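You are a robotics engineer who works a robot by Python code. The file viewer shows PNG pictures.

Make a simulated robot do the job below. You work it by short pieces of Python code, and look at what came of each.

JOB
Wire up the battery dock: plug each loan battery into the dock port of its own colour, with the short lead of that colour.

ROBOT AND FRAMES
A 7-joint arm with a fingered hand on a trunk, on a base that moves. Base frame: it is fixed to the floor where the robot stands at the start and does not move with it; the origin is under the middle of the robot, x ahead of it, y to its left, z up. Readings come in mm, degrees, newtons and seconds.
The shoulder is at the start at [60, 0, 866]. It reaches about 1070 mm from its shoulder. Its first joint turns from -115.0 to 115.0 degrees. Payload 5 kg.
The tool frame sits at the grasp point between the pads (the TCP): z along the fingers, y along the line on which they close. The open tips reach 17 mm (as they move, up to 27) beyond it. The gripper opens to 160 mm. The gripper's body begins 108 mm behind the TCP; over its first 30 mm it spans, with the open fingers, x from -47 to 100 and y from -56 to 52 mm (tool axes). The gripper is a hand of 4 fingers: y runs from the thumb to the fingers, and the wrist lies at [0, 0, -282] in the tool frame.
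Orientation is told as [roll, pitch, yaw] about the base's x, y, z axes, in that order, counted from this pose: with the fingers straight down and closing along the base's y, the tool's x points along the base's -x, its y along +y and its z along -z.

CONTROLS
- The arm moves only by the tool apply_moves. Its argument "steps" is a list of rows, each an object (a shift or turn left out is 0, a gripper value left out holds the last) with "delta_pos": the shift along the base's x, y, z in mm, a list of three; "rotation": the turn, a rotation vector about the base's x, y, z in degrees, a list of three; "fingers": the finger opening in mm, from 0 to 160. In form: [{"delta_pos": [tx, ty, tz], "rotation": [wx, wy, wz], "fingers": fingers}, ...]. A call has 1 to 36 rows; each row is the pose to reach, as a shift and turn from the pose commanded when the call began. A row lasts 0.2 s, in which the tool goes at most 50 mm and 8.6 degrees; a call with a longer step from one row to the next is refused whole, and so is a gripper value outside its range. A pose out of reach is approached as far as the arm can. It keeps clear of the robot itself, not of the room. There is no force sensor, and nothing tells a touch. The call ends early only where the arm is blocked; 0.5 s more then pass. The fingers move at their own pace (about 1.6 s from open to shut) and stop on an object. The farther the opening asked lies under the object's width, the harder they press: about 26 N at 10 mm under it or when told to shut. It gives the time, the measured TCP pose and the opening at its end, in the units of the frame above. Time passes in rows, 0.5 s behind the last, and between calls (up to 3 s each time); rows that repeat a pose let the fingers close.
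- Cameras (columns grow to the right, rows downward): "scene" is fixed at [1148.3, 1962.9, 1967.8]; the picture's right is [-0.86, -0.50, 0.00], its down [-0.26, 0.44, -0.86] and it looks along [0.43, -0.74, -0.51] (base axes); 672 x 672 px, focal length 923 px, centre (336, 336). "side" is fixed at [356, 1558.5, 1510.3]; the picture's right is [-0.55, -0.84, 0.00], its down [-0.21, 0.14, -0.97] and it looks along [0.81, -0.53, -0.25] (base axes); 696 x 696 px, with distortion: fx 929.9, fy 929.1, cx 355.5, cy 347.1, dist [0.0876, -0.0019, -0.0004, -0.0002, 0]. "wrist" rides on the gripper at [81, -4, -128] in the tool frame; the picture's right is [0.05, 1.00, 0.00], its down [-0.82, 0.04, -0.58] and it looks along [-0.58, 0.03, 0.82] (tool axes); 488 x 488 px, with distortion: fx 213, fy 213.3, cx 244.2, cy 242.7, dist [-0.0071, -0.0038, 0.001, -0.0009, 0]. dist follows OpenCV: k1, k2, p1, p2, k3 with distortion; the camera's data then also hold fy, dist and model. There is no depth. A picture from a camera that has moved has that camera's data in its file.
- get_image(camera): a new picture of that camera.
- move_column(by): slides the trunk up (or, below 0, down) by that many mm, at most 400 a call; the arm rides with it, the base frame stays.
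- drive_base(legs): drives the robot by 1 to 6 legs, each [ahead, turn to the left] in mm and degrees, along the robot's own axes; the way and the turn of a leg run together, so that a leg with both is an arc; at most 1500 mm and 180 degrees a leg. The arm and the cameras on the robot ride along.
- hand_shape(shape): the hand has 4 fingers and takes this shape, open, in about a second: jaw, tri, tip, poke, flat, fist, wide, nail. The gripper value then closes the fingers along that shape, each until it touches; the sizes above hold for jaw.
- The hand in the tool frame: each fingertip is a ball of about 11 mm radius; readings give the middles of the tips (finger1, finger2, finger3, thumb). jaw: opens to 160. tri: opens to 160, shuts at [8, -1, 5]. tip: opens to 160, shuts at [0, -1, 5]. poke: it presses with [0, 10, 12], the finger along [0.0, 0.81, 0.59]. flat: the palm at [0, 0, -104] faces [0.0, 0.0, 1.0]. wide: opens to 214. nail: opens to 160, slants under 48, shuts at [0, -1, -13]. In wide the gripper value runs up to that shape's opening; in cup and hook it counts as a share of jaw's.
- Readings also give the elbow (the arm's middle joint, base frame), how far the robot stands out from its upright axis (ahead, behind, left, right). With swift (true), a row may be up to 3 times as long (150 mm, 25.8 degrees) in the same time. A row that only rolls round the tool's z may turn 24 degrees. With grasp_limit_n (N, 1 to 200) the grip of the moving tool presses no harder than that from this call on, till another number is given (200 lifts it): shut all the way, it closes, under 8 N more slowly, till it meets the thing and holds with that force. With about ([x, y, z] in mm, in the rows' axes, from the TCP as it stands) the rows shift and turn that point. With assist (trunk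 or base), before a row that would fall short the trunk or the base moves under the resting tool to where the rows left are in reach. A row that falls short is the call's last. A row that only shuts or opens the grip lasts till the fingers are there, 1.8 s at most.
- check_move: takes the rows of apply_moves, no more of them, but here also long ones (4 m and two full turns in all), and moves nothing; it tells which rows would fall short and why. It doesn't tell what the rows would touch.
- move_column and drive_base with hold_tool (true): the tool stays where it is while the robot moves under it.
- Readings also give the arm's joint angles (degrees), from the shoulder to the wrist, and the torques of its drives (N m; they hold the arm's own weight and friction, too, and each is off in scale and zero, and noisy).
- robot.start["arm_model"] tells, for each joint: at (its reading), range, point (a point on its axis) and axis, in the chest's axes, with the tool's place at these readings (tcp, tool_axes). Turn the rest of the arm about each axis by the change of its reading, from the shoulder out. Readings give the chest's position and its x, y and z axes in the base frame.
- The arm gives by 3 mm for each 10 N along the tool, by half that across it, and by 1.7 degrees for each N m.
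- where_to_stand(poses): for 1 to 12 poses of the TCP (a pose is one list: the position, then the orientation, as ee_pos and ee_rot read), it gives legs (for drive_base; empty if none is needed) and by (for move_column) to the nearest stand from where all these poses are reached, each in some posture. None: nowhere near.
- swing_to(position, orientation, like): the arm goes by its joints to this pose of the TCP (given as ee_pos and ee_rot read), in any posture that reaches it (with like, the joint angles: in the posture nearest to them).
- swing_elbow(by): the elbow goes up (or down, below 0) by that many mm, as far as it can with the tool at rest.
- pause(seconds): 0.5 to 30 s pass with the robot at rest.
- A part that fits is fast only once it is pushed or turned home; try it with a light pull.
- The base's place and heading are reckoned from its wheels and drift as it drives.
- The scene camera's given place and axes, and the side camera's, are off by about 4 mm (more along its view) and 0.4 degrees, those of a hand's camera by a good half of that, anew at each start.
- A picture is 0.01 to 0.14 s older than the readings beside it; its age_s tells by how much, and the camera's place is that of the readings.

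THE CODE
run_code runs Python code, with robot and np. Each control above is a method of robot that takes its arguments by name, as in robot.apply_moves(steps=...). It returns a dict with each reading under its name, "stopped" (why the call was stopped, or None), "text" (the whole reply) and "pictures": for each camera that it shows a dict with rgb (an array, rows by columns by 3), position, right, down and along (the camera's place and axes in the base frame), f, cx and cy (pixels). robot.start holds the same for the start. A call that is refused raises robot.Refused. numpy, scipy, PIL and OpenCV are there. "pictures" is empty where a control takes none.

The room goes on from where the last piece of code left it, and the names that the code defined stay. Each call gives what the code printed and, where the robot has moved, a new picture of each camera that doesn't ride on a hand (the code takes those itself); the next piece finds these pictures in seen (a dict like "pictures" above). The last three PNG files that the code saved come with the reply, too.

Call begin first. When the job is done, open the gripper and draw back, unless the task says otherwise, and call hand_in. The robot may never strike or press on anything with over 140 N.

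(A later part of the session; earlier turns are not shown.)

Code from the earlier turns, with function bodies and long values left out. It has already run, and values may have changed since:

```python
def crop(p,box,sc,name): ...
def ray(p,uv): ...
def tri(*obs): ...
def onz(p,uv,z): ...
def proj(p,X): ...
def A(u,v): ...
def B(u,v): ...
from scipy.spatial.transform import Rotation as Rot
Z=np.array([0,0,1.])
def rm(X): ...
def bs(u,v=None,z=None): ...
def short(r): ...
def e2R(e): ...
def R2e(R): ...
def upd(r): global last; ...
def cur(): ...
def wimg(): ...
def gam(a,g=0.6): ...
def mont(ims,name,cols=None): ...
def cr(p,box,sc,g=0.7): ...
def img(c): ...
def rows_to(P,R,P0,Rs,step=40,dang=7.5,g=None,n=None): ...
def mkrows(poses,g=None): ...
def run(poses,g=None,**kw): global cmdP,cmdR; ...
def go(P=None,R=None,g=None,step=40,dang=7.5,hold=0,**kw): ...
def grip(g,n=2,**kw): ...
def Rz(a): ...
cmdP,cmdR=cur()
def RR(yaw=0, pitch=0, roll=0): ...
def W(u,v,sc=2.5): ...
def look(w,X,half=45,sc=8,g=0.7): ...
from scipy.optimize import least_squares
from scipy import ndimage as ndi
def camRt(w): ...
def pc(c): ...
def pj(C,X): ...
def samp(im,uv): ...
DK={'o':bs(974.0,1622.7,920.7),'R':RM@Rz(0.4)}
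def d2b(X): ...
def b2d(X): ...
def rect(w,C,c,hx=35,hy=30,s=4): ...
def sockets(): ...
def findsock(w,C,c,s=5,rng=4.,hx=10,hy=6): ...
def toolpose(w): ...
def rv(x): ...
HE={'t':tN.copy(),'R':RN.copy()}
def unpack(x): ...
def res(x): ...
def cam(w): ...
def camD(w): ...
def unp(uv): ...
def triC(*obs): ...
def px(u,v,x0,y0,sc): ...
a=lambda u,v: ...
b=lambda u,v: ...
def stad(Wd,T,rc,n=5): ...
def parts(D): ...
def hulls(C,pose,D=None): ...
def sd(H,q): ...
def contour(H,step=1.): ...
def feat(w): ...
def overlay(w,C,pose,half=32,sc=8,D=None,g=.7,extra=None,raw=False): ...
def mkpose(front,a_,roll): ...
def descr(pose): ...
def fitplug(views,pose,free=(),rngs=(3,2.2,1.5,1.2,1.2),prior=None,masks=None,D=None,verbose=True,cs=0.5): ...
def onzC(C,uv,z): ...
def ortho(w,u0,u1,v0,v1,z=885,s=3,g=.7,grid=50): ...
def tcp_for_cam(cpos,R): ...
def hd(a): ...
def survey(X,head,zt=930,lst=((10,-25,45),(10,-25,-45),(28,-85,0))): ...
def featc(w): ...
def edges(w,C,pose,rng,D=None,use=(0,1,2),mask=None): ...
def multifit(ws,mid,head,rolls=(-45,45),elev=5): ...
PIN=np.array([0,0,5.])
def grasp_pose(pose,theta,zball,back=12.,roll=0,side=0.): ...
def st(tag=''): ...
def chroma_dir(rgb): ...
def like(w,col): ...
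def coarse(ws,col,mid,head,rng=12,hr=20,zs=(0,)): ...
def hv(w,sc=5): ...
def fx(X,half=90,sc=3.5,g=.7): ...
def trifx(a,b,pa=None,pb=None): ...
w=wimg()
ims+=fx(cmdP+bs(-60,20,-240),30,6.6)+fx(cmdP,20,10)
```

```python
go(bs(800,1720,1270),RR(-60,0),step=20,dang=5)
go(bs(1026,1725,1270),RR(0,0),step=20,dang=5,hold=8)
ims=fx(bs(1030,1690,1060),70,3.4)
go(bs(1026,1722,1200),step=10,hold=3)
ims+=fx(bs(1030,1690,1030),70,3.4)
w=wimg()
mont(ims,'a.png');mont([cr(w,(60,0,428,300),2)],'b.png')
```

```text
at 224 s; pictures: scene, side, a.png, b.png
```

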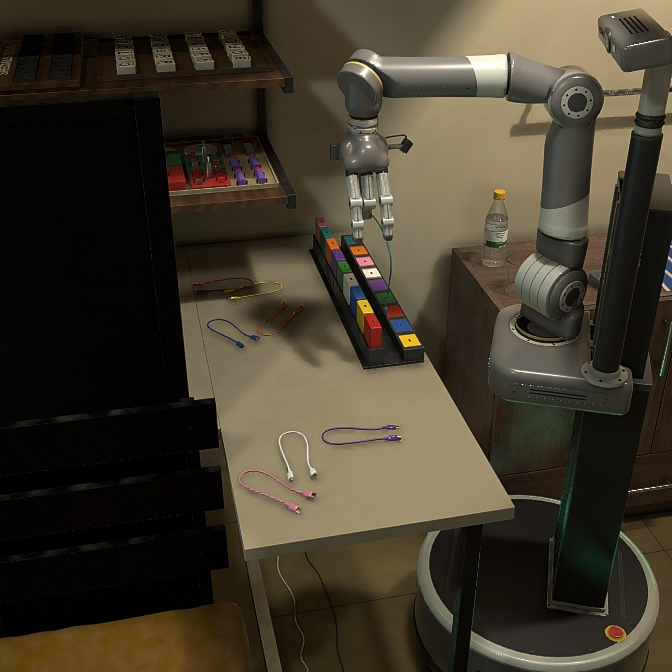

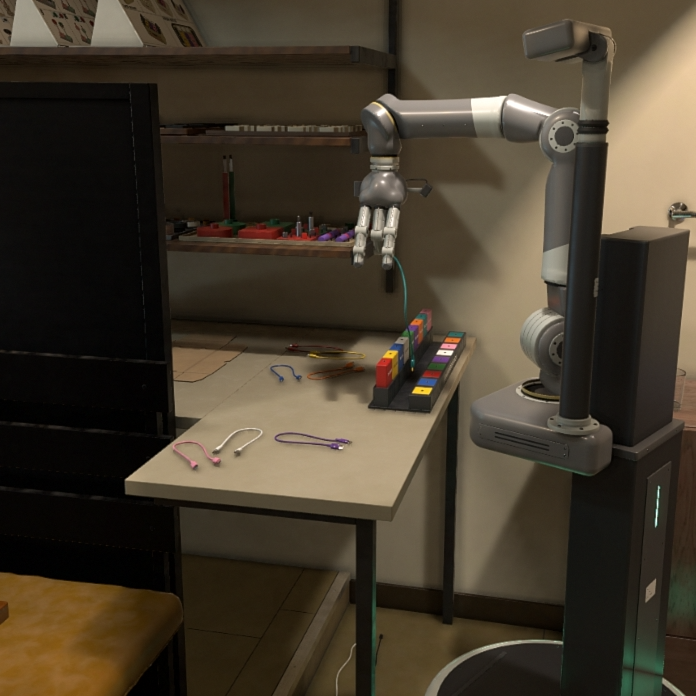

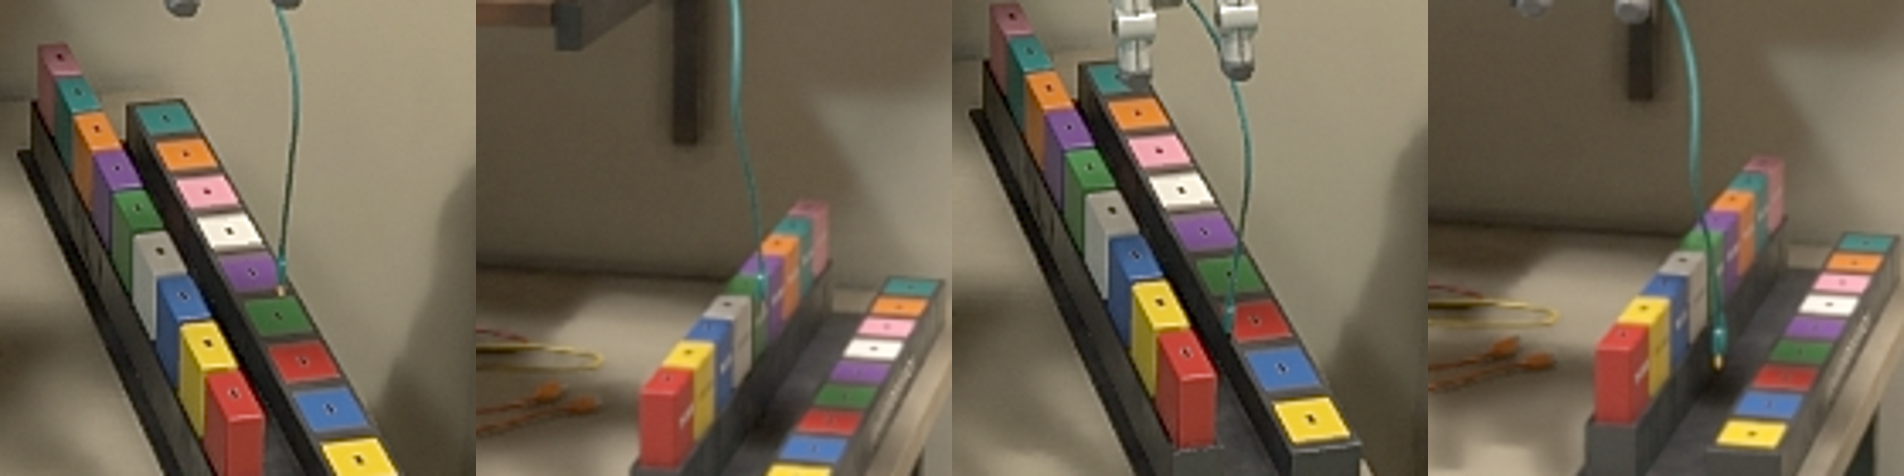

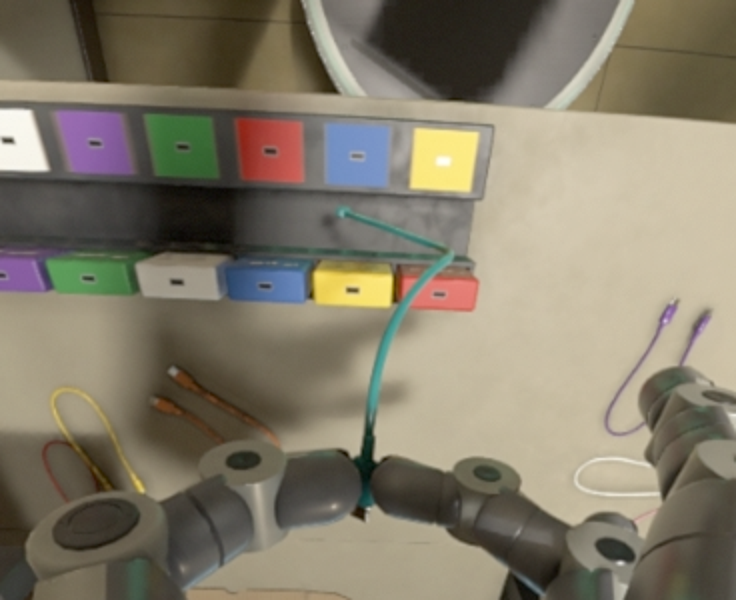

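```python
ims=[]
for p_ in [(1035,1790,1170),(1035,1850,1090),(1030,1880,1000)]:
    go(bs(*p_),step=10,hold=2);ims+=fx(bs(1030,1730,1000),60,3.4)
w=wimg()
mont(ims[0::2]+ims[1::2],'a.png',3);mont([cr(w,(60,0,428,300),2)],'b.png')
```

```text
at 231 s; pictures: scene, side, a.png, b.png
```

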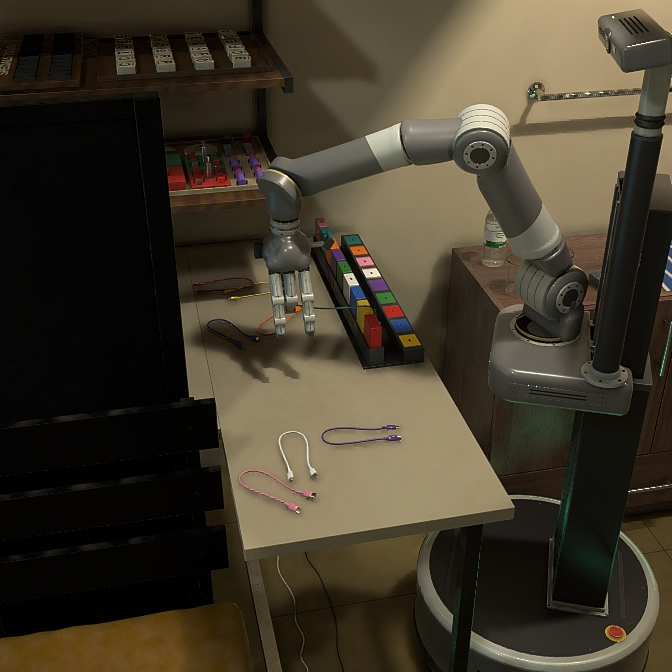

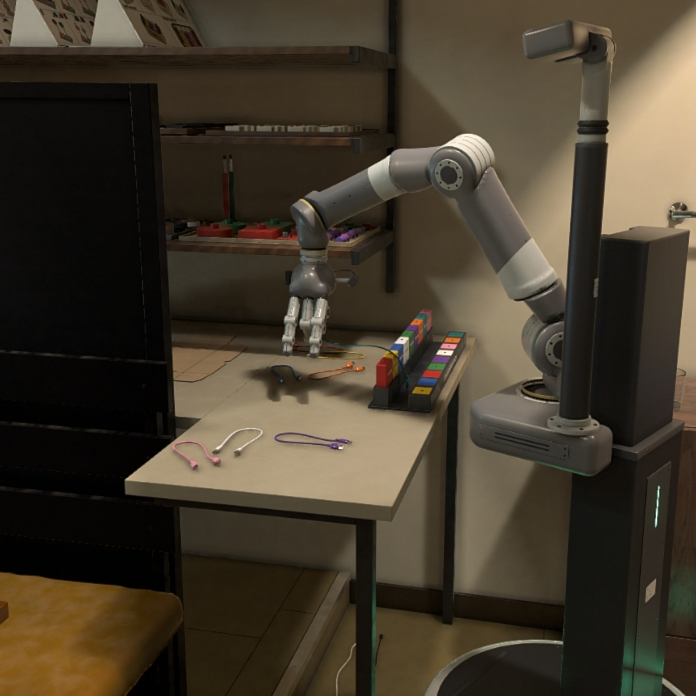

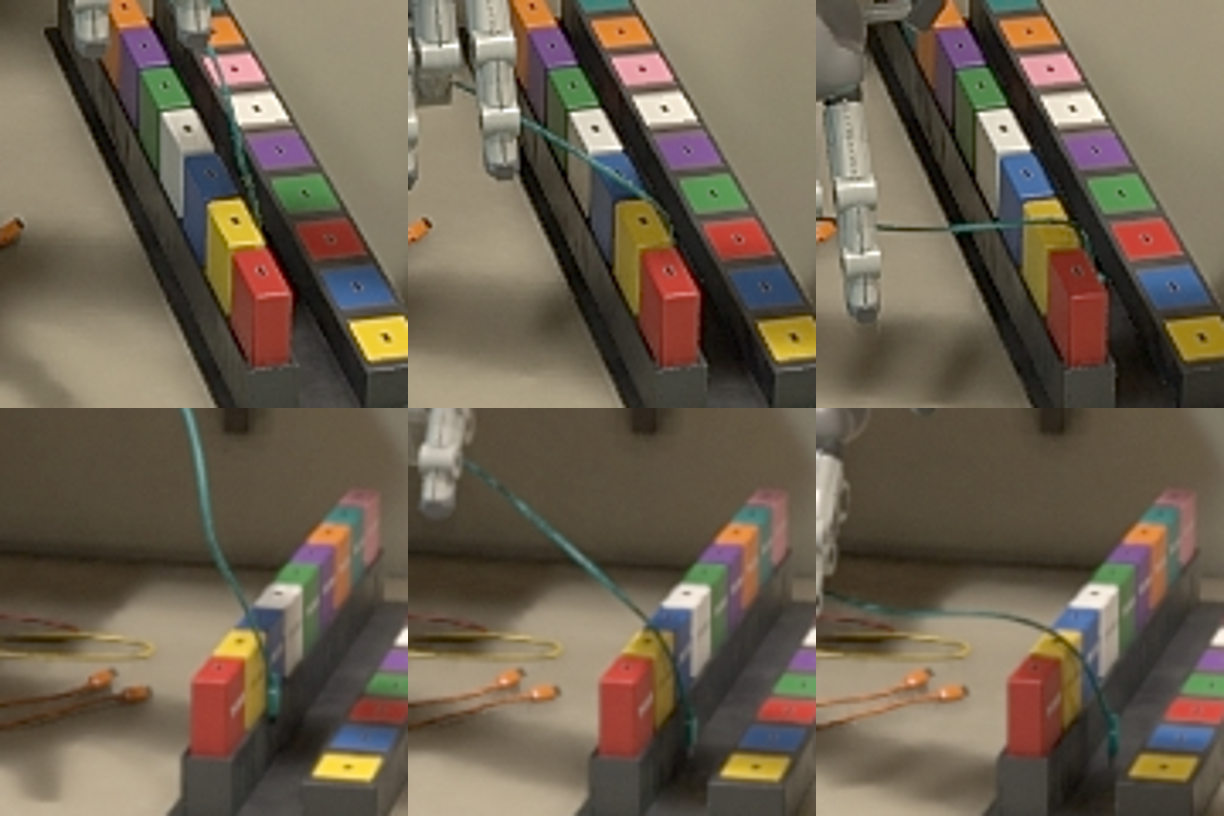

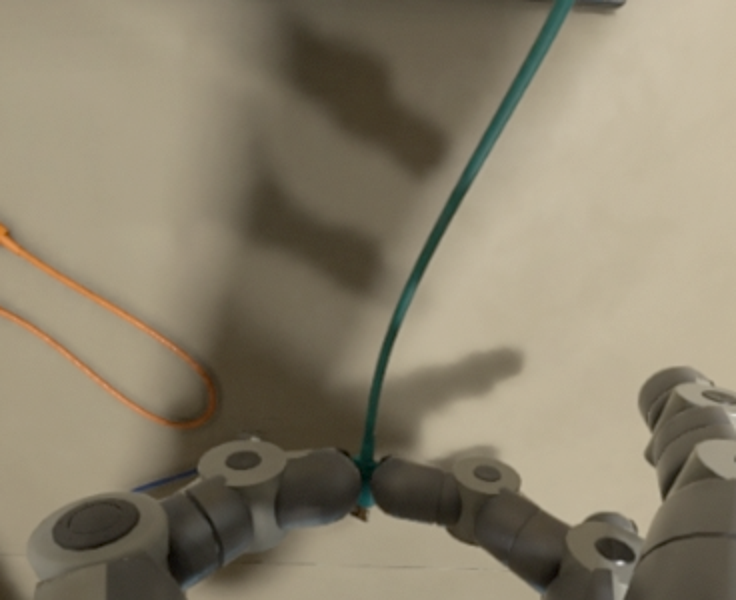

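```python
ims=[]
go(bs(1030,1895,930),step=10,hold=1)
go(bs(1030,1900,890),step=8,hold=2);st();ims+=fx(bs(1030,1750,950),70,3.4)
grip(22,5,grasp_limit_n=200)
go(cmdP+Z*60,step=15,hold=3);ims+=fx(bs(1030,1750,950),70,3.4)
w=wimg()
mont(ims,'a.png',2);mont([cr(w,(60,0,428,300),2)],'b.png')
```

```text
err [ 0.07 -0.44  1.8 ] rot [-0.1 -0.3 -0. ] gap 3.8 tips [[-0.2, 11.1, -12.9], [-0.1, -14.3, -14.1]] idle 1.6 2.8 tq [1.01, -23.66, -2.58, -6.53, 0.08, -0.14, 0.14]
at 240 s; pictures: scene, side, a.png, b.png
```

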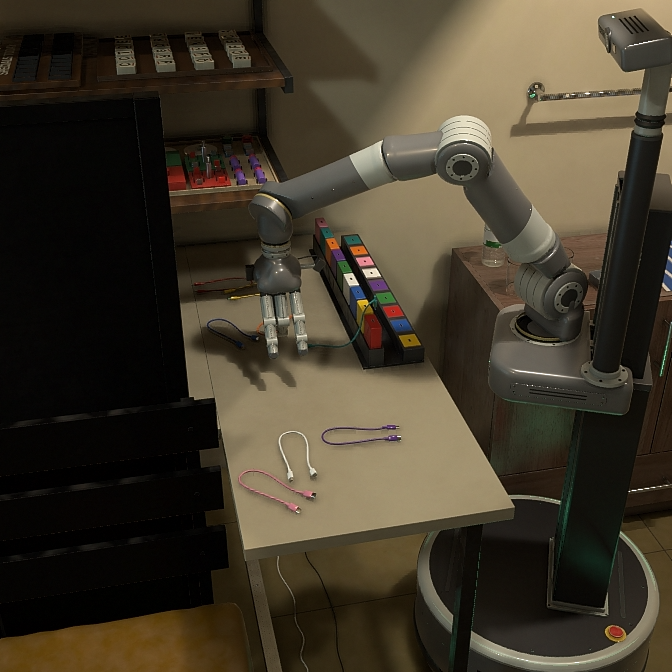

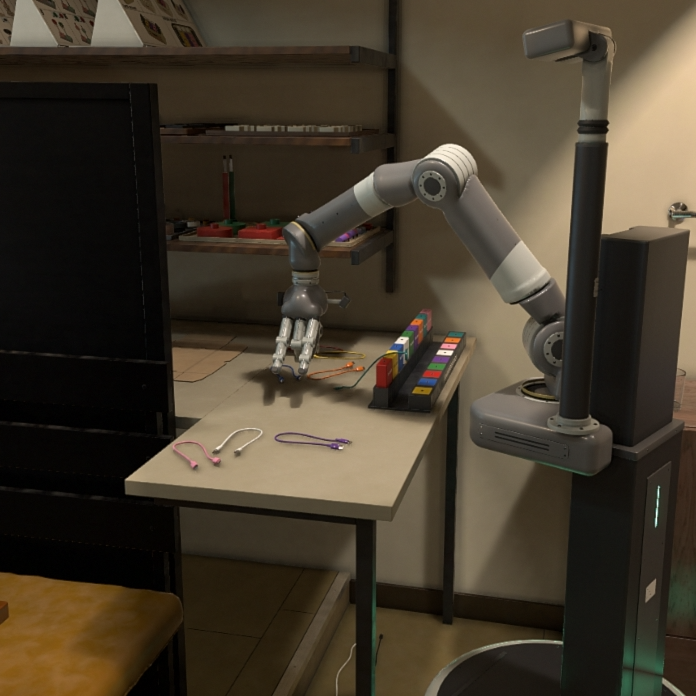

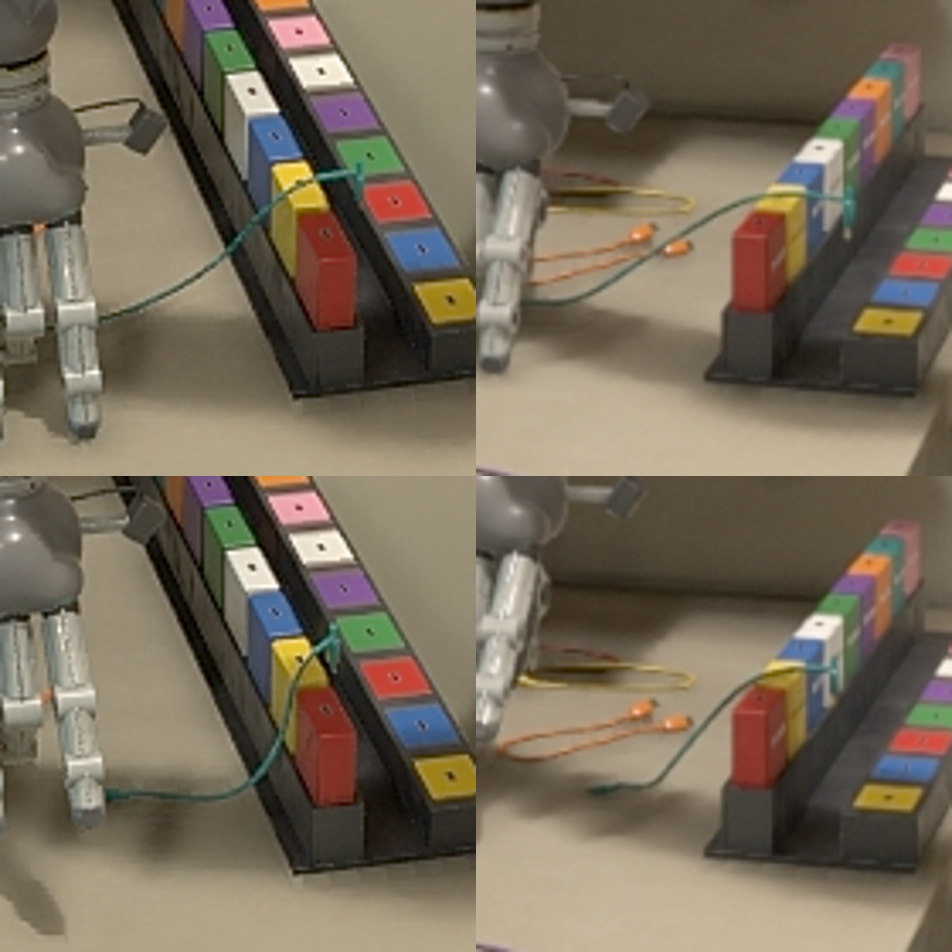

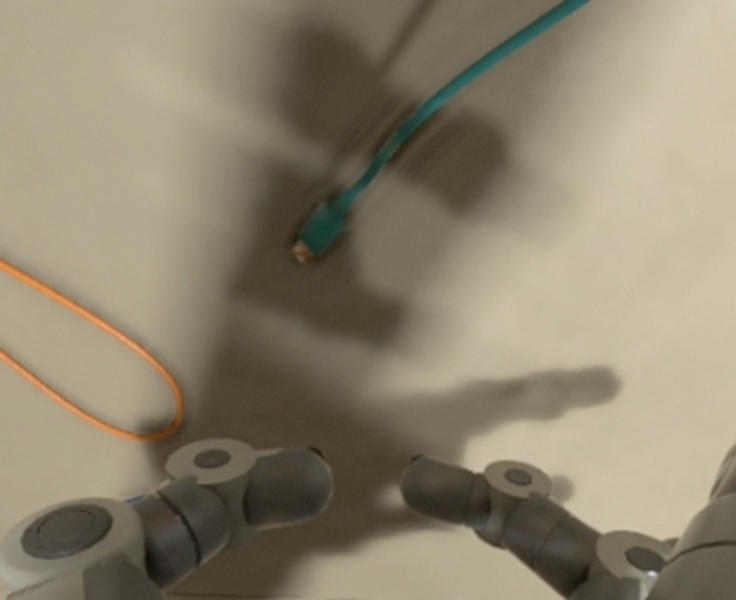

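```python
print(trifx((377,305),(405,353)))
go(bs(1030,1850,1090),step=30)
upd(robot.hand_shape(shape='tip'))
def lookat(X,yaw,pitch,dist,elev):
    # camera at 'dist' from X, seen from the side opposite to heading, 'elev' deg above
    R=RR(yaw,pitch);c=X-hd(yaw+90)*dist*np.cos(np.radians(elev))+Z*dist*np.sin(np.radians(elev))
    return tcp_for_cam(c,R),R
XB=bs(*trifx((377,305),(405,353))[0])
ws=[]
for ya,pi in [(-45,25),(-10,25),(20,25)]:
    P,R=lookat(XB,ya,pi,150,62);print(rm(P));go(P,R,hold=1);ws.append(wimg())
mont([look(w,XB,40,6) for w in ws],'a.png')
```

```text
(array([1044.4, 1676.7,  978.7]), [2.654900706612218, 2.654900706611844])
[1082.65 1720.44 1028.46]
[1050.64 1734.47 1028.46]
[1020.92 1729.85 1028.46]
at 247 s; pictures: scene, side, a.png
```

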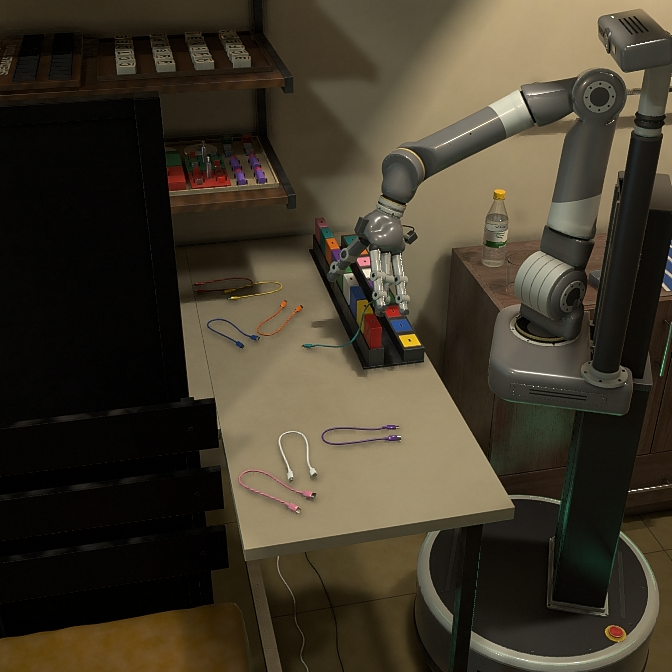

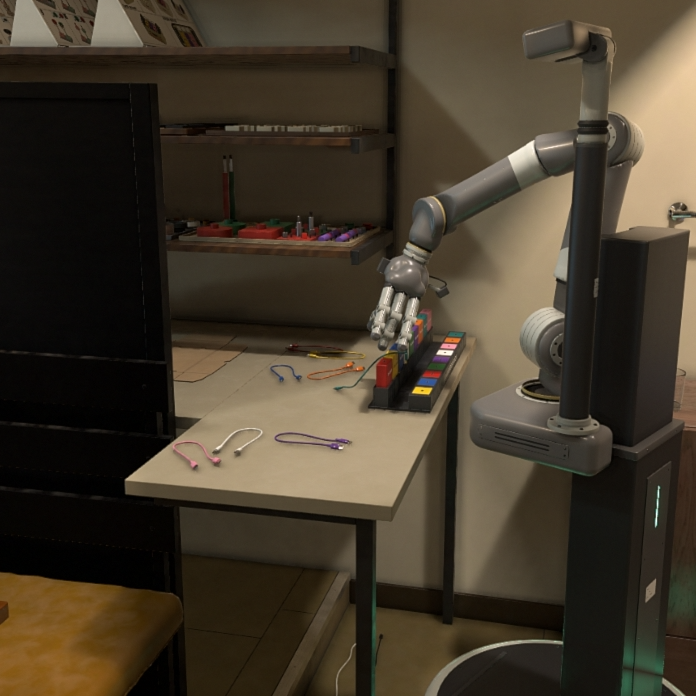

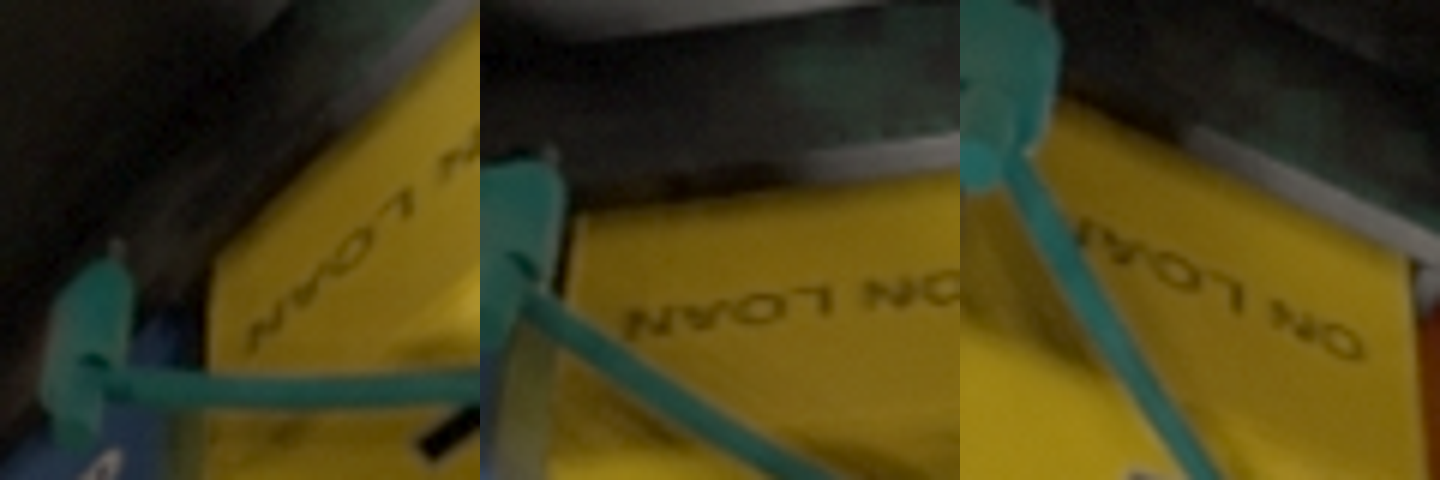

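```python
USED=set()   # socket indices with a plug in them
def locate(w,skip=(),verbose=False):
    P,R=toolpose(w);C0=(P+R@HE['t'],R@HE['R']);CD=(b2d(C0[0]),DK['R'].T@C0[1]);obs=[]
    for j,c in enumerate(sockets()):
        if j in USED or j in skip or np.linalg.norm(c-CD[0])>400: continue
        f=findsock(w,CD,c)
        if f and f[2]>0.93 and f[3]>15 and f[4]<0.25*f[3] and np.linalg.norm(f[1]-c)<3.5: obs.append((j,c,f[0]))
    def mk(x):
        Rr=rv(x[3:])@R;return (P+x[:3]+Rr@HE['t'],Rr@HE['R'])
    def f(x):
        C=mk(x);r=np.ravel([(pj(C,d2b(c))-uv)/.1 for j,c,uv in obs]);r=np.sign(r)*np.sqrt(4*np.log1p(r*r/4))
        return np.r_[r,x[:3]/.5,x[3:]/.07]
    x=np.zeros(6)
    if obs:
        x=least_squares(lambda x:np.r_[np.ravel([(pj(mk(x),d2b(c))-uv)/.2 for j,c,uv in obs]),x[:3]/.5,x[3:]/.07],x).x
        x=least_squares(f,x).x
    w['C']=mk(x);w['ns']=len(obs)
    if verbose: print('loc',[o[0] for o in obs],rm(x[:3]),x[3:],'res',np.round([np.linalg.norm(pj(w['C'],d2b(c))-uv) for j,c,uv in obs],2))
    return w['C']
def toolC(w):
    t,Rc=cam(w);R=Rc@HE['R'].T;return t-R@HE['t'],R
def vpose(mid,psi,a_=None):
    a_=-Z if a_ is None else a_/np.linalg.norm(a_);y=hd(psi);y=y-a_*(y@a_);y/=np.linalg.norm(y)
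    return mid+a_*7.9,np.stack([a_,y,np.cross(a_,y)],1)
def vdescr(p):
    a_=rm(p[1][:,0]);y=rm(p[1][:,1])
    return 'mid %s tilt(u,v) %.1f %.1f psi %.1f'%(rm(p[0]-7.9*p[1][:,0]),np.degrees(np.arctan2(a_[0],-a_[2])),np.degrees(np.arctan2(a_[1],-a_[2])),(np.degrees(np.arctan2(y[1],y[0]))+90)%180-90)
th_=np.linspace(0,2*np.pi,8,endpoint=False)
def coarse3(ws,col,mid,rng=30,a_=None):
    a_=-Z if a_ is None else a_;p=vpose(mid,0,a_)
    BI=np.array([[x,r*np.cos(t),r*np.sin(t)] for x in np.linspace(-15,-1,4) for r,t in [(0,0)]+[(2.5,t) for t in th_[::2]]]+[[-19,0,0],[-22,0,0],[-25,0,0]])
    for step,r_ in ((3,rng),(1,3)):
        g=np.arange(-r_,r_+.1,step);O=np.stack(np.meshgrid(g,g,g),-1).reshape(-1,3);sc=0
        for w in ws:
            L=like(w,col);C=cam(w);vd=p[0]-C[0];s_=np.cross(vd,a_);s_/=np.linalg.norm(s_)
            Xi=p[0]+BI@p[1].T;Xo=np.array([p[0]+a_*x+s_*y for x in (-24,-18,-12,-6,0,6) for y in (-8,8)]+[p[0]+a_*x+s_*y for x in (8,11) for y in (-3,0,3)])
            for X,sg in ((Xi,1),(Xo,-1)):
                uv=pj(C,X[None]+O[:,None]);sc=sc+sg*ndi.map_coordinates(L,[uv[...,1],uv[...,0]],order=1).mean(1)
        i=sc.argmax();p=(p[0]+O[i],p[1])
    mid=p[0]-7.9*a_;print('coarse',round(sc[i]/len(ws),2),rm(mid));return mid
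def fscore(ws,Cs,p,masks=None):
    sc=0
    for i,(w,C) in enumerate(zip(ws,Cs)):
        e=edges(w,C,p,1.2,mask=masks[i] if masks else None);Hs=hulls(C,p);n=sum(len(contour(H)[0]) for H in Hs)
        sc+=sum((e[e[:,0]==k,3]*np.exp(-(sd(Hs[k],e[e[:,0]==k,1:3])/.5)**2)).sum() for k in range(3) if (e[:,0]==k).any())/n
    return sc
def vfit(ws,mid,a_=None,psis=(0,60,120),cs=.3):
    best=None;vs=[(w,cam(w)) for w in ws]
    for psi in psis:
        p,_,Cs=fitplug(vs,vpose(mid,psi,a_),rngs=(6,4,3,2,1.5,1.3),verbose=False,cs=cs);sc=fscore(ws,Cs,p)
        print('  ',psi,vdescr(p),'score %.3f'%sc)
        if best is None or sc>best[0]:best=(sc,p,Cs)
    return best[1],best[2]
for w in ws: locate(w,verbose=True)
m=coarse3(ws,'teal',XB)
pB,CB=vfit(ws,m)
mont([overlay(w,C,pB,sc=6) for w,C in zip(ws,CB)],'a.png')
```

```text
loc [3, 4, 5, 9, 12, 13] [ 0.07 -0.25  0.02] [-0.01 -0.05 -0.  ] res [0.07 0.07 0.02 0.03 0.07 0.16]
loc [11, 13] [ 0.31 -0.94 -0.42] [-0.02 -0.   -0.  ] res [0.04 0.02]
loc [0, 9, 11] [ 0.19  1.57 -0.66] [ 0.03 -0.04  0.  ] res [0.05 0.09 0.06]
coarse 0.88 [1068.43 1677.58  960.7 ]
   0 mid [1067.25 1674.68  972.39] tilt(u,v) -0.7 0.1 psi -4.2 score 0.692
   60 mid [1069.51 1678.95  961.73] tilt(u,v) 2.6 7.6 psi 47.7 score 0.351
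   120 mid [1067.42 1675.15  971.84] tilt(u,v) -1.5 -1.9 psi -8.0 score 0.673
at 247 s; pictures: a.png
```

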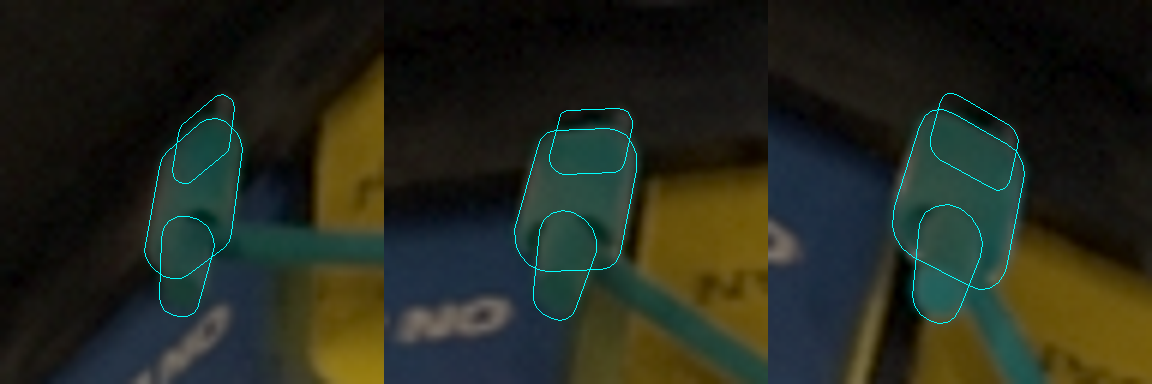

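```python
def precise(P,R,n=3,tol=.35,verbose=True,**kw):
    for i in range(n):
        w=wimg();locate(w);Pm,Rm=toolC(w);e=P-Pm;er=Rot.from_matrix(R@Rm.T).as_rotvec(degrees=True)
        if verbose: print(' prec',w['ns'],rm(e),rm(er))
        if np.linalg.norm(e)<tol or i==n-1:break
        go(cmdP+e,rv(er)@cmdR,hold=1,**kw)
    return w
def vgrasp(p,yaw,pitch=0,back=12.):
    R=RR(yaw,pitch);return p[0]-back*p[1][:,0]-R@PIN,R
Pg,Rg=vgrasp(pB,-4)
go(Pg+Z*70,Rg,g=27);grip(27,6)
go(Pg+Z*25,step=10,hold=1);w=precise(Pg+Z*25,Rg)
go(cmdP-Z*25,step=6,hold=1);w=precise(Pg,Rg);st()
ims=[overlay(w,cam(w),pB,half=45,sc=6)]
grip(2,4,grasp_limit_n=6);st();w=wimg();locate(w);ims.append(overlay(w,cam(w),pB,half=45,sc=6))
mont(ims,'a.png')
```

```text
prec 3 [-0.79  0.43 -0.49] [-0.    0.26 -0.02]
 prec 3 [ 0.6  -0.04 -0.53] [-0.16 -0.23  0.03]
 prec 3 [-0.56  0.01  0.62] [-0.12 -0.25 -0.01]
 prec 4 [-0.76 -0.09 -0.4 ] [0.07 0.13 0.03]
 prec 4 [ 0.25 -0.31 -0.34] [0.02 0.12 0.02]
 prec 4 [ 0.57 -0.49  0.81] [-0.08 -0.33  0.05]
 err [-0.48  0.01 -0.22] rot [-0.12 -0.2   0.17] gap 27.4 tips [[-1.0, 23.7, 6.3], [-0.4, -25.4, 3.4]] idle -15.1 -15.4 tq [0.92, -10.39, 1.19, -7.46, 0.02, 0.08, 0.05]
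 err [-0.24  1.44  2.08] rot [-0.52 -0.2  -0.03] gap 2.8 tips [[-0.2, 12.9, 6.5], [0.3, -16.2, 3.6]] idle -2.1 -4.6 tq [1.64, -9.99, 0.51, -7.29, -0.83, -0.14, 0.14]
at 258 s; pictures: scene, side, a.png
```

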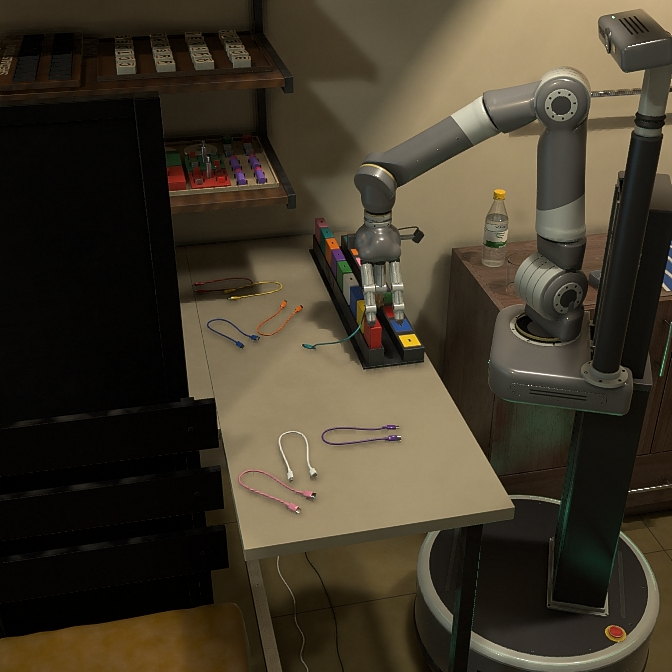

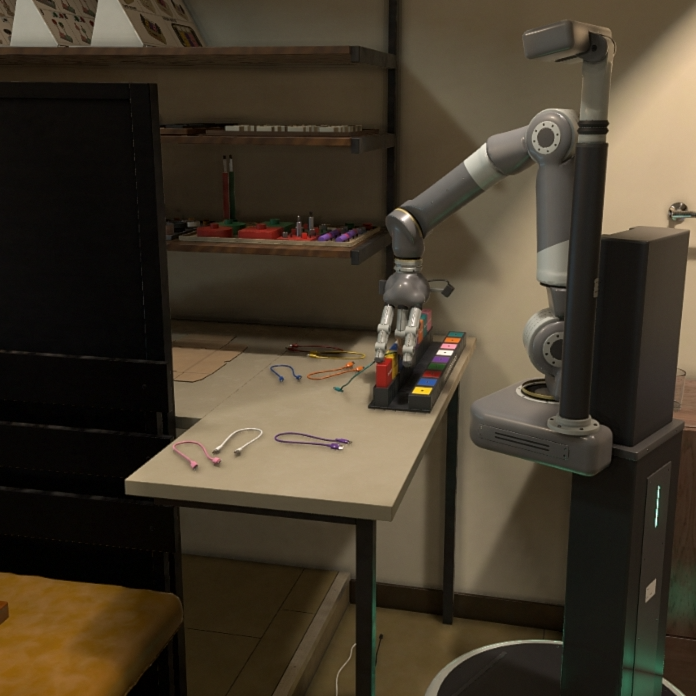

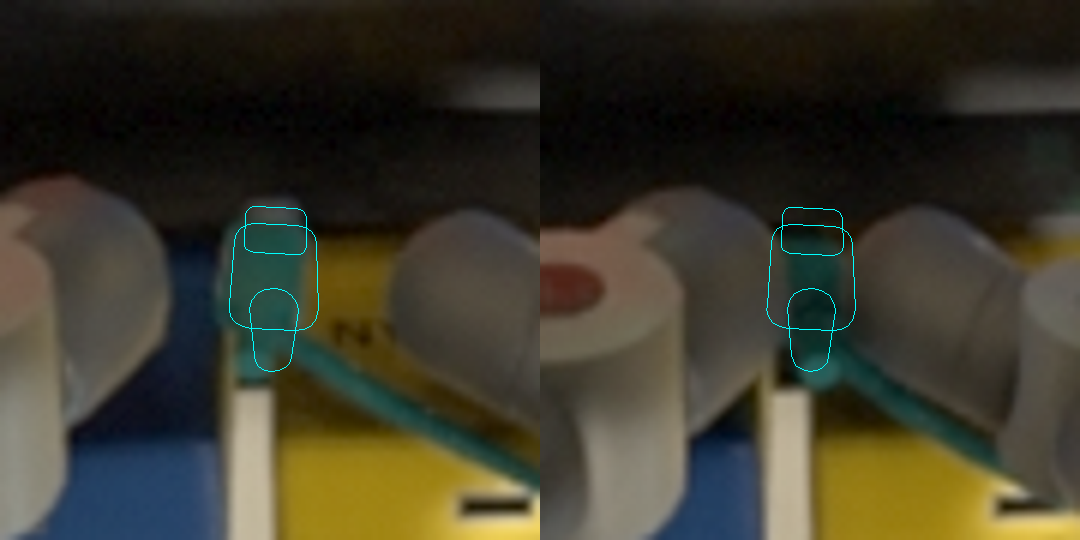

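```python
go(cmdP+Z*30,step=8,hold=1);st();w=wimg();ims=[hv(w,6)]
go(bs(1040,1790,1060),step=12,hold=2);st();w=wimg();ims.append(hv(w,6))
mont(ims,'a.png');mont(fx(cmdP,40,6),'b.png')
```

```text
err [ 1.4  -1.05  1.38] rot [-0.12 -0.1   0.17] gap 2.8 tips [[-0.2, 12.9, 6.5], [0.3, -16.2, 3.6]] idle 4.9 4.0 tq [0.72, -9.38, 1.61, -8.08, 0.01, 0.14, 0.1]
 err [ 1.17 -0.13 -0.5 ] rot [-0.12 -0.    0.17] gap 2.9 tips [[-0.2, 12.9, 6.5], [0.3, -16.2, 3.6]] idle 4.9 4.0 tq [0.86, -15.93, -0.02, -8.27, -0.06, 0.04, 0.1]
at 262 s; pictures: scene, side, a.png, b.png
```

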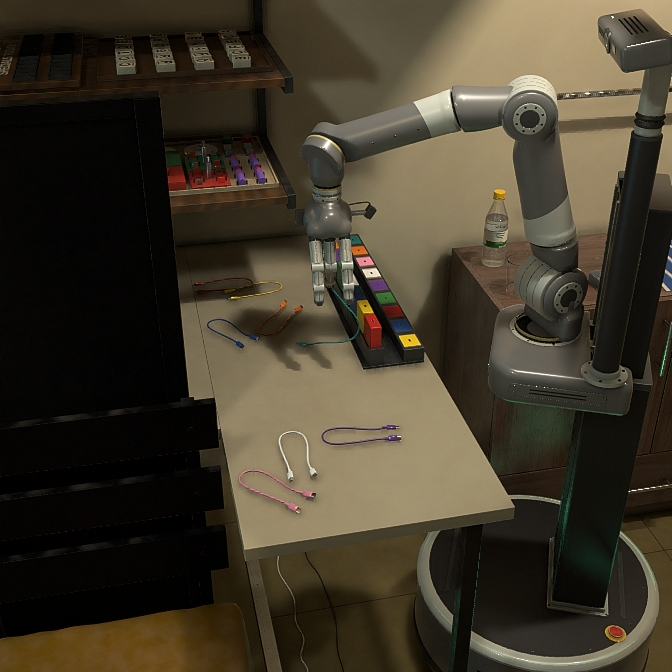

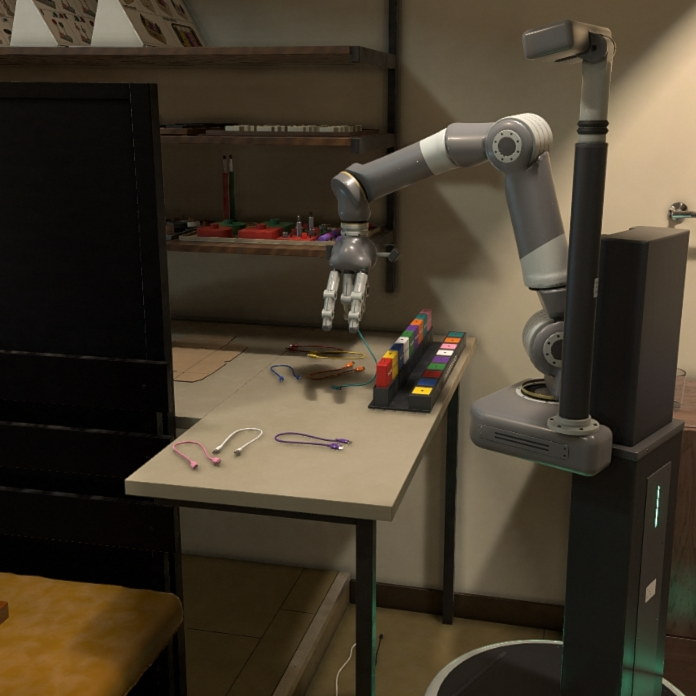

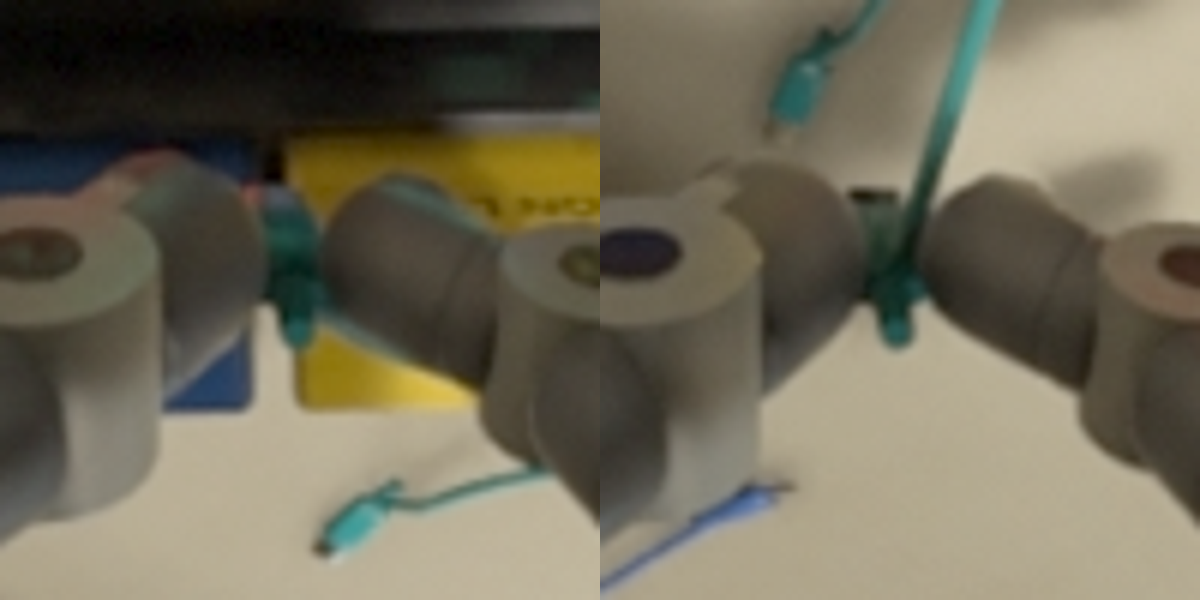

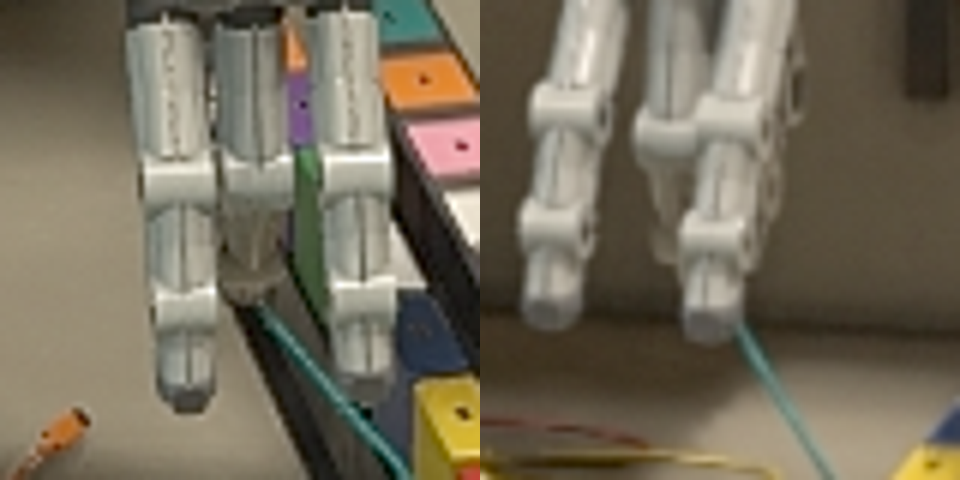

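```python
CT=(HE['t'],HE['R'])
def avgimg(n=4):
    ws_=[wimg() for i in range(n)];w=ws_[-1];w['rgb']=np.mean([x['rgb'] for x in ws_],0);return w
def ballmask(tips,extra=0.8):
    cs=[]
    for f_,rad in ((tips[1],10.),(tips[3],12.5)):
        c=(np.array(f_)-HE['t'])@HE['R'];cs.append((pc(c),rad*213/c[2]+extra))
    return lambda q: np.any([np.linalg.norm(q-c,axis=1)<r for c,r in cs],0)
def hpose(psi,x=0,y=0,z=17.,tx=0,ty=0):
    a_=np.array([np.tan(np.radians(tx)),np.tan(np.radians(ty)),1.]);a_/=np.linalg.norm(a_)
    w_=np.array([np.cos(np.radians(psi)),np.sin(np.radians(psi)),0]);w_-=a_*(w_@a_);w_/=np.linalg.norm(w_)
    return np.array([x,y,5.])+a_*(z-5),np.stack([a_,w_,np.cross(a_,w_)],1)
def hdescr(p):
    a_=p[1][:,0];w_=p[1][:,1]
    return 'front %s tip %s tilt x %.1f y %.1f psi %.1f'%(p[0],p[0]+7.7*a_,np.degrees(np.arctan2(a_[0],a_[2])),np.degrees(np.arctan2(a_[1],a_[2])),(np.degrees(np.arctan2(w_[1],w_[0]))+90)%180-90)
go(bs(1040,1800,1040),RR(-4,-15),step=12,hold=2)
w=avgimg(6)
ims=[overlay(w,CT,hpose(0),half=22,sc=10,raw=True,g=.55)]
for psi in (-45,0,45):
    ims.append(overlay(w,CT,hpose(psi),half=22,sc=10,g=.55))
mont(ims,'a.png')
```

```text
at 264 s; pictures: scene, side, a.png
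```

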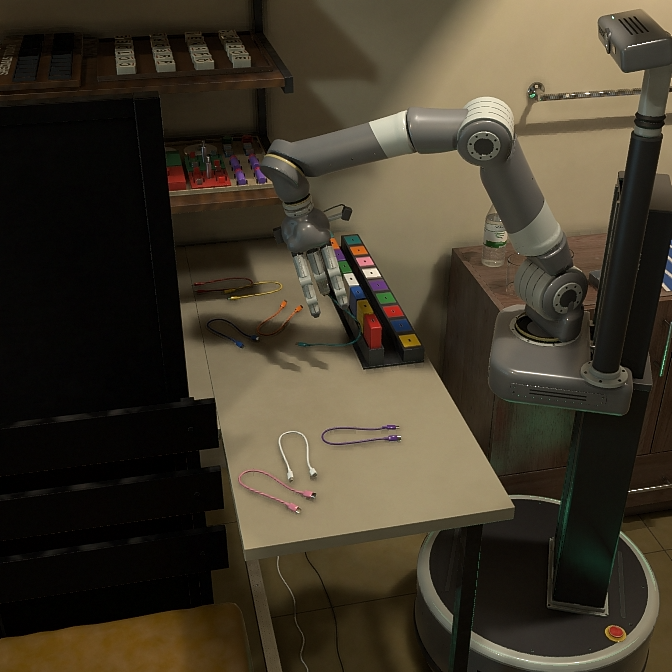

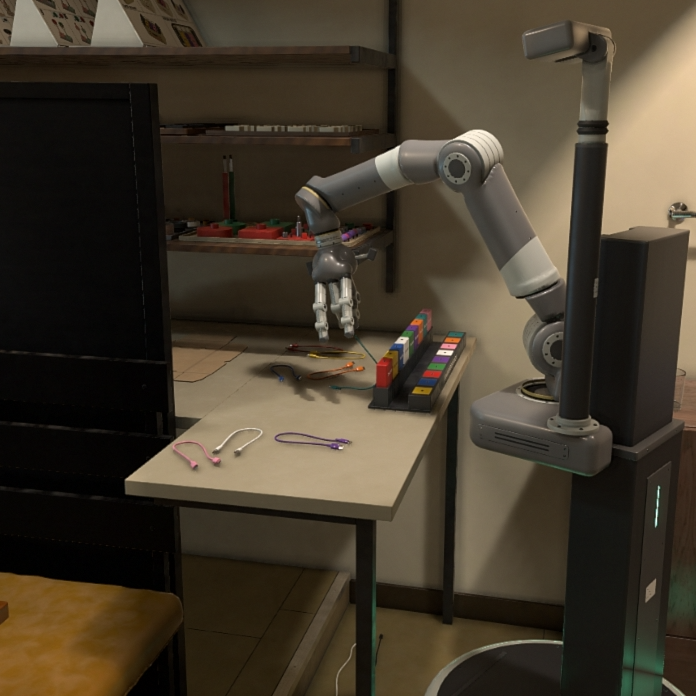

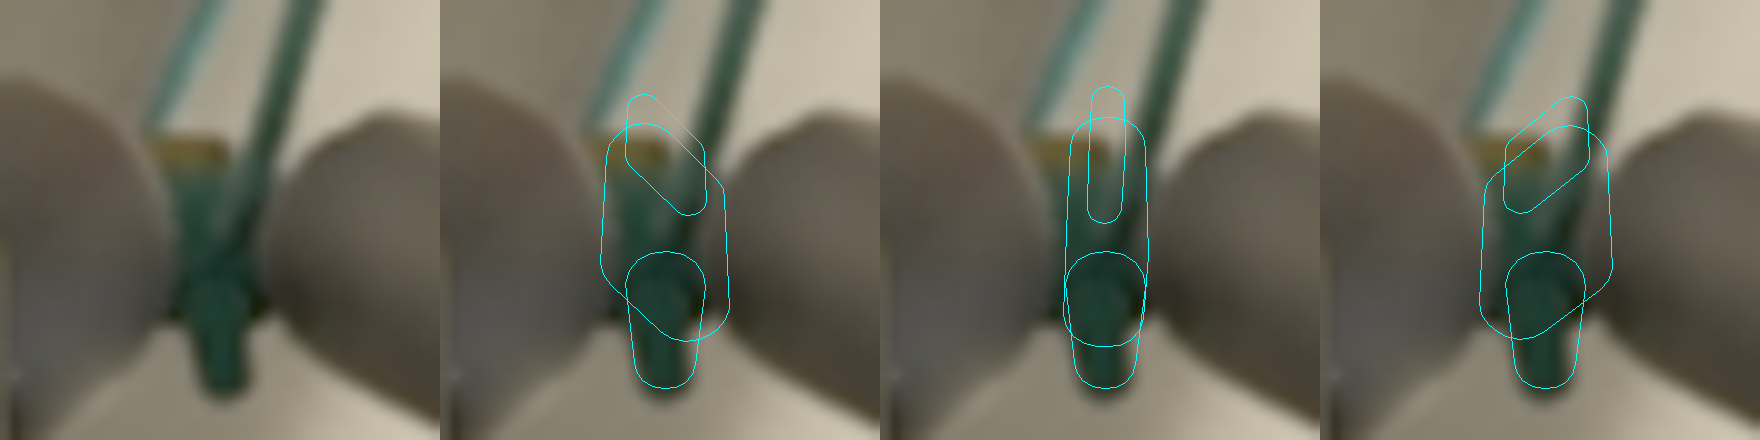

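```python
go(bs(1030,1790,1150),RR(-4,0),step=12)
go(bs(1020,1770,1290),RR(-4,10),step=12,hold=6);st()
w=avgimg(4)
ims=[overlay(w,CT,hpose(0),half=22,sc=10,raw=True,g=.55),overlay(w,CT,hpose(90,y=-1,ty=-5),half=22,sc=10,g=.55)]
mont(ims,'a.png')
print(rm(d2b(sockets()[8])),rm(d2b(sockets()[16])))
r=robot.check_move(steps=mkrows([(bs(1369,1740,1290),RR(-10,15)),(bs(1369,1740,1225),RR(-10,15)),(bs(1400,1530,980),RR(-10,0)),(bs(1501,1626,940),RR(0,0)),(bs(1501,1626,940),RR(10,0))]));print(r['text'])
```

```text
err [-0.69  0.32  0.9 ] rot [ 0.13 -0.1   0.2 ] gap 2.9 tips [[-0.2, 12.9, 6.5], [0.3, -16.2, 3.6]] idle 4.9 4.0 tq [0.48, -11.79, 1.4, -8.34, -0.01, -0.1, 0.16]
[1501.23 1625.93  920.69] [1434.52 1709.36  980.69]
every row is in reach
fingertips at the last pose, as now bent (base frame): [[2118.0, 42.0, 937.0], [2203.0, 15.0, 934.0], [2156.0, 88.0, 937.0], [2226.0, -3.0, 937.0]]
at 270 s; pictures: scene, side, a.png
```

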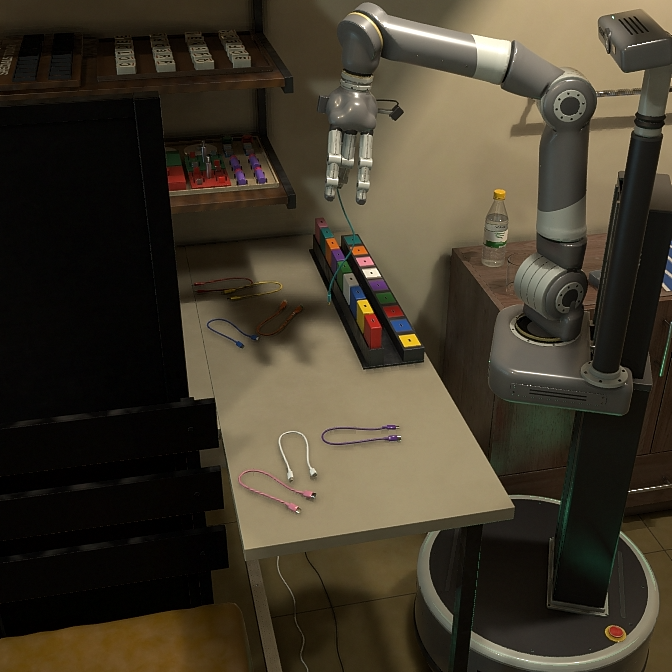

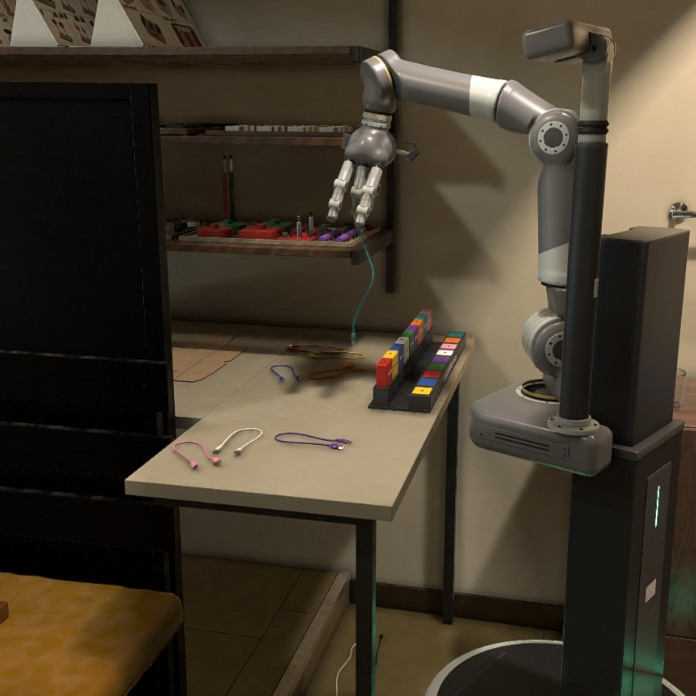

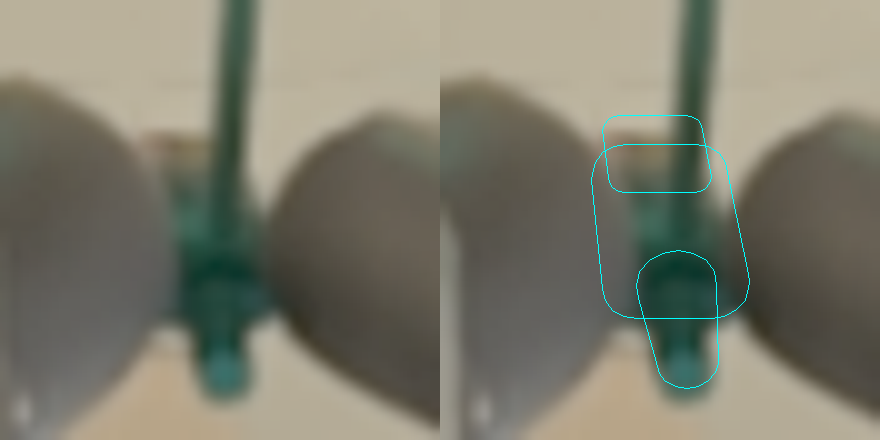

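```python
XA,e=trifx((330,298),(353,335));print(XA,e,XA-rm(cmdP))
go(bs(1150,1720,1290),RR(-10,15),step=20,dang=5)
go(bs(1369,1715,1290),RR(-10,15),step=20,hold=6)
ims=fx(bs(1369,1730,1020),50,4)
mont(ims,'a.png')
```

```text
[1020.27 1789.24 1020.66] [0.946573438220045, 0.9465734382198309] [   0.27   19.24 -269.34]
at 276 s; pictures: scene, side, a.png
```

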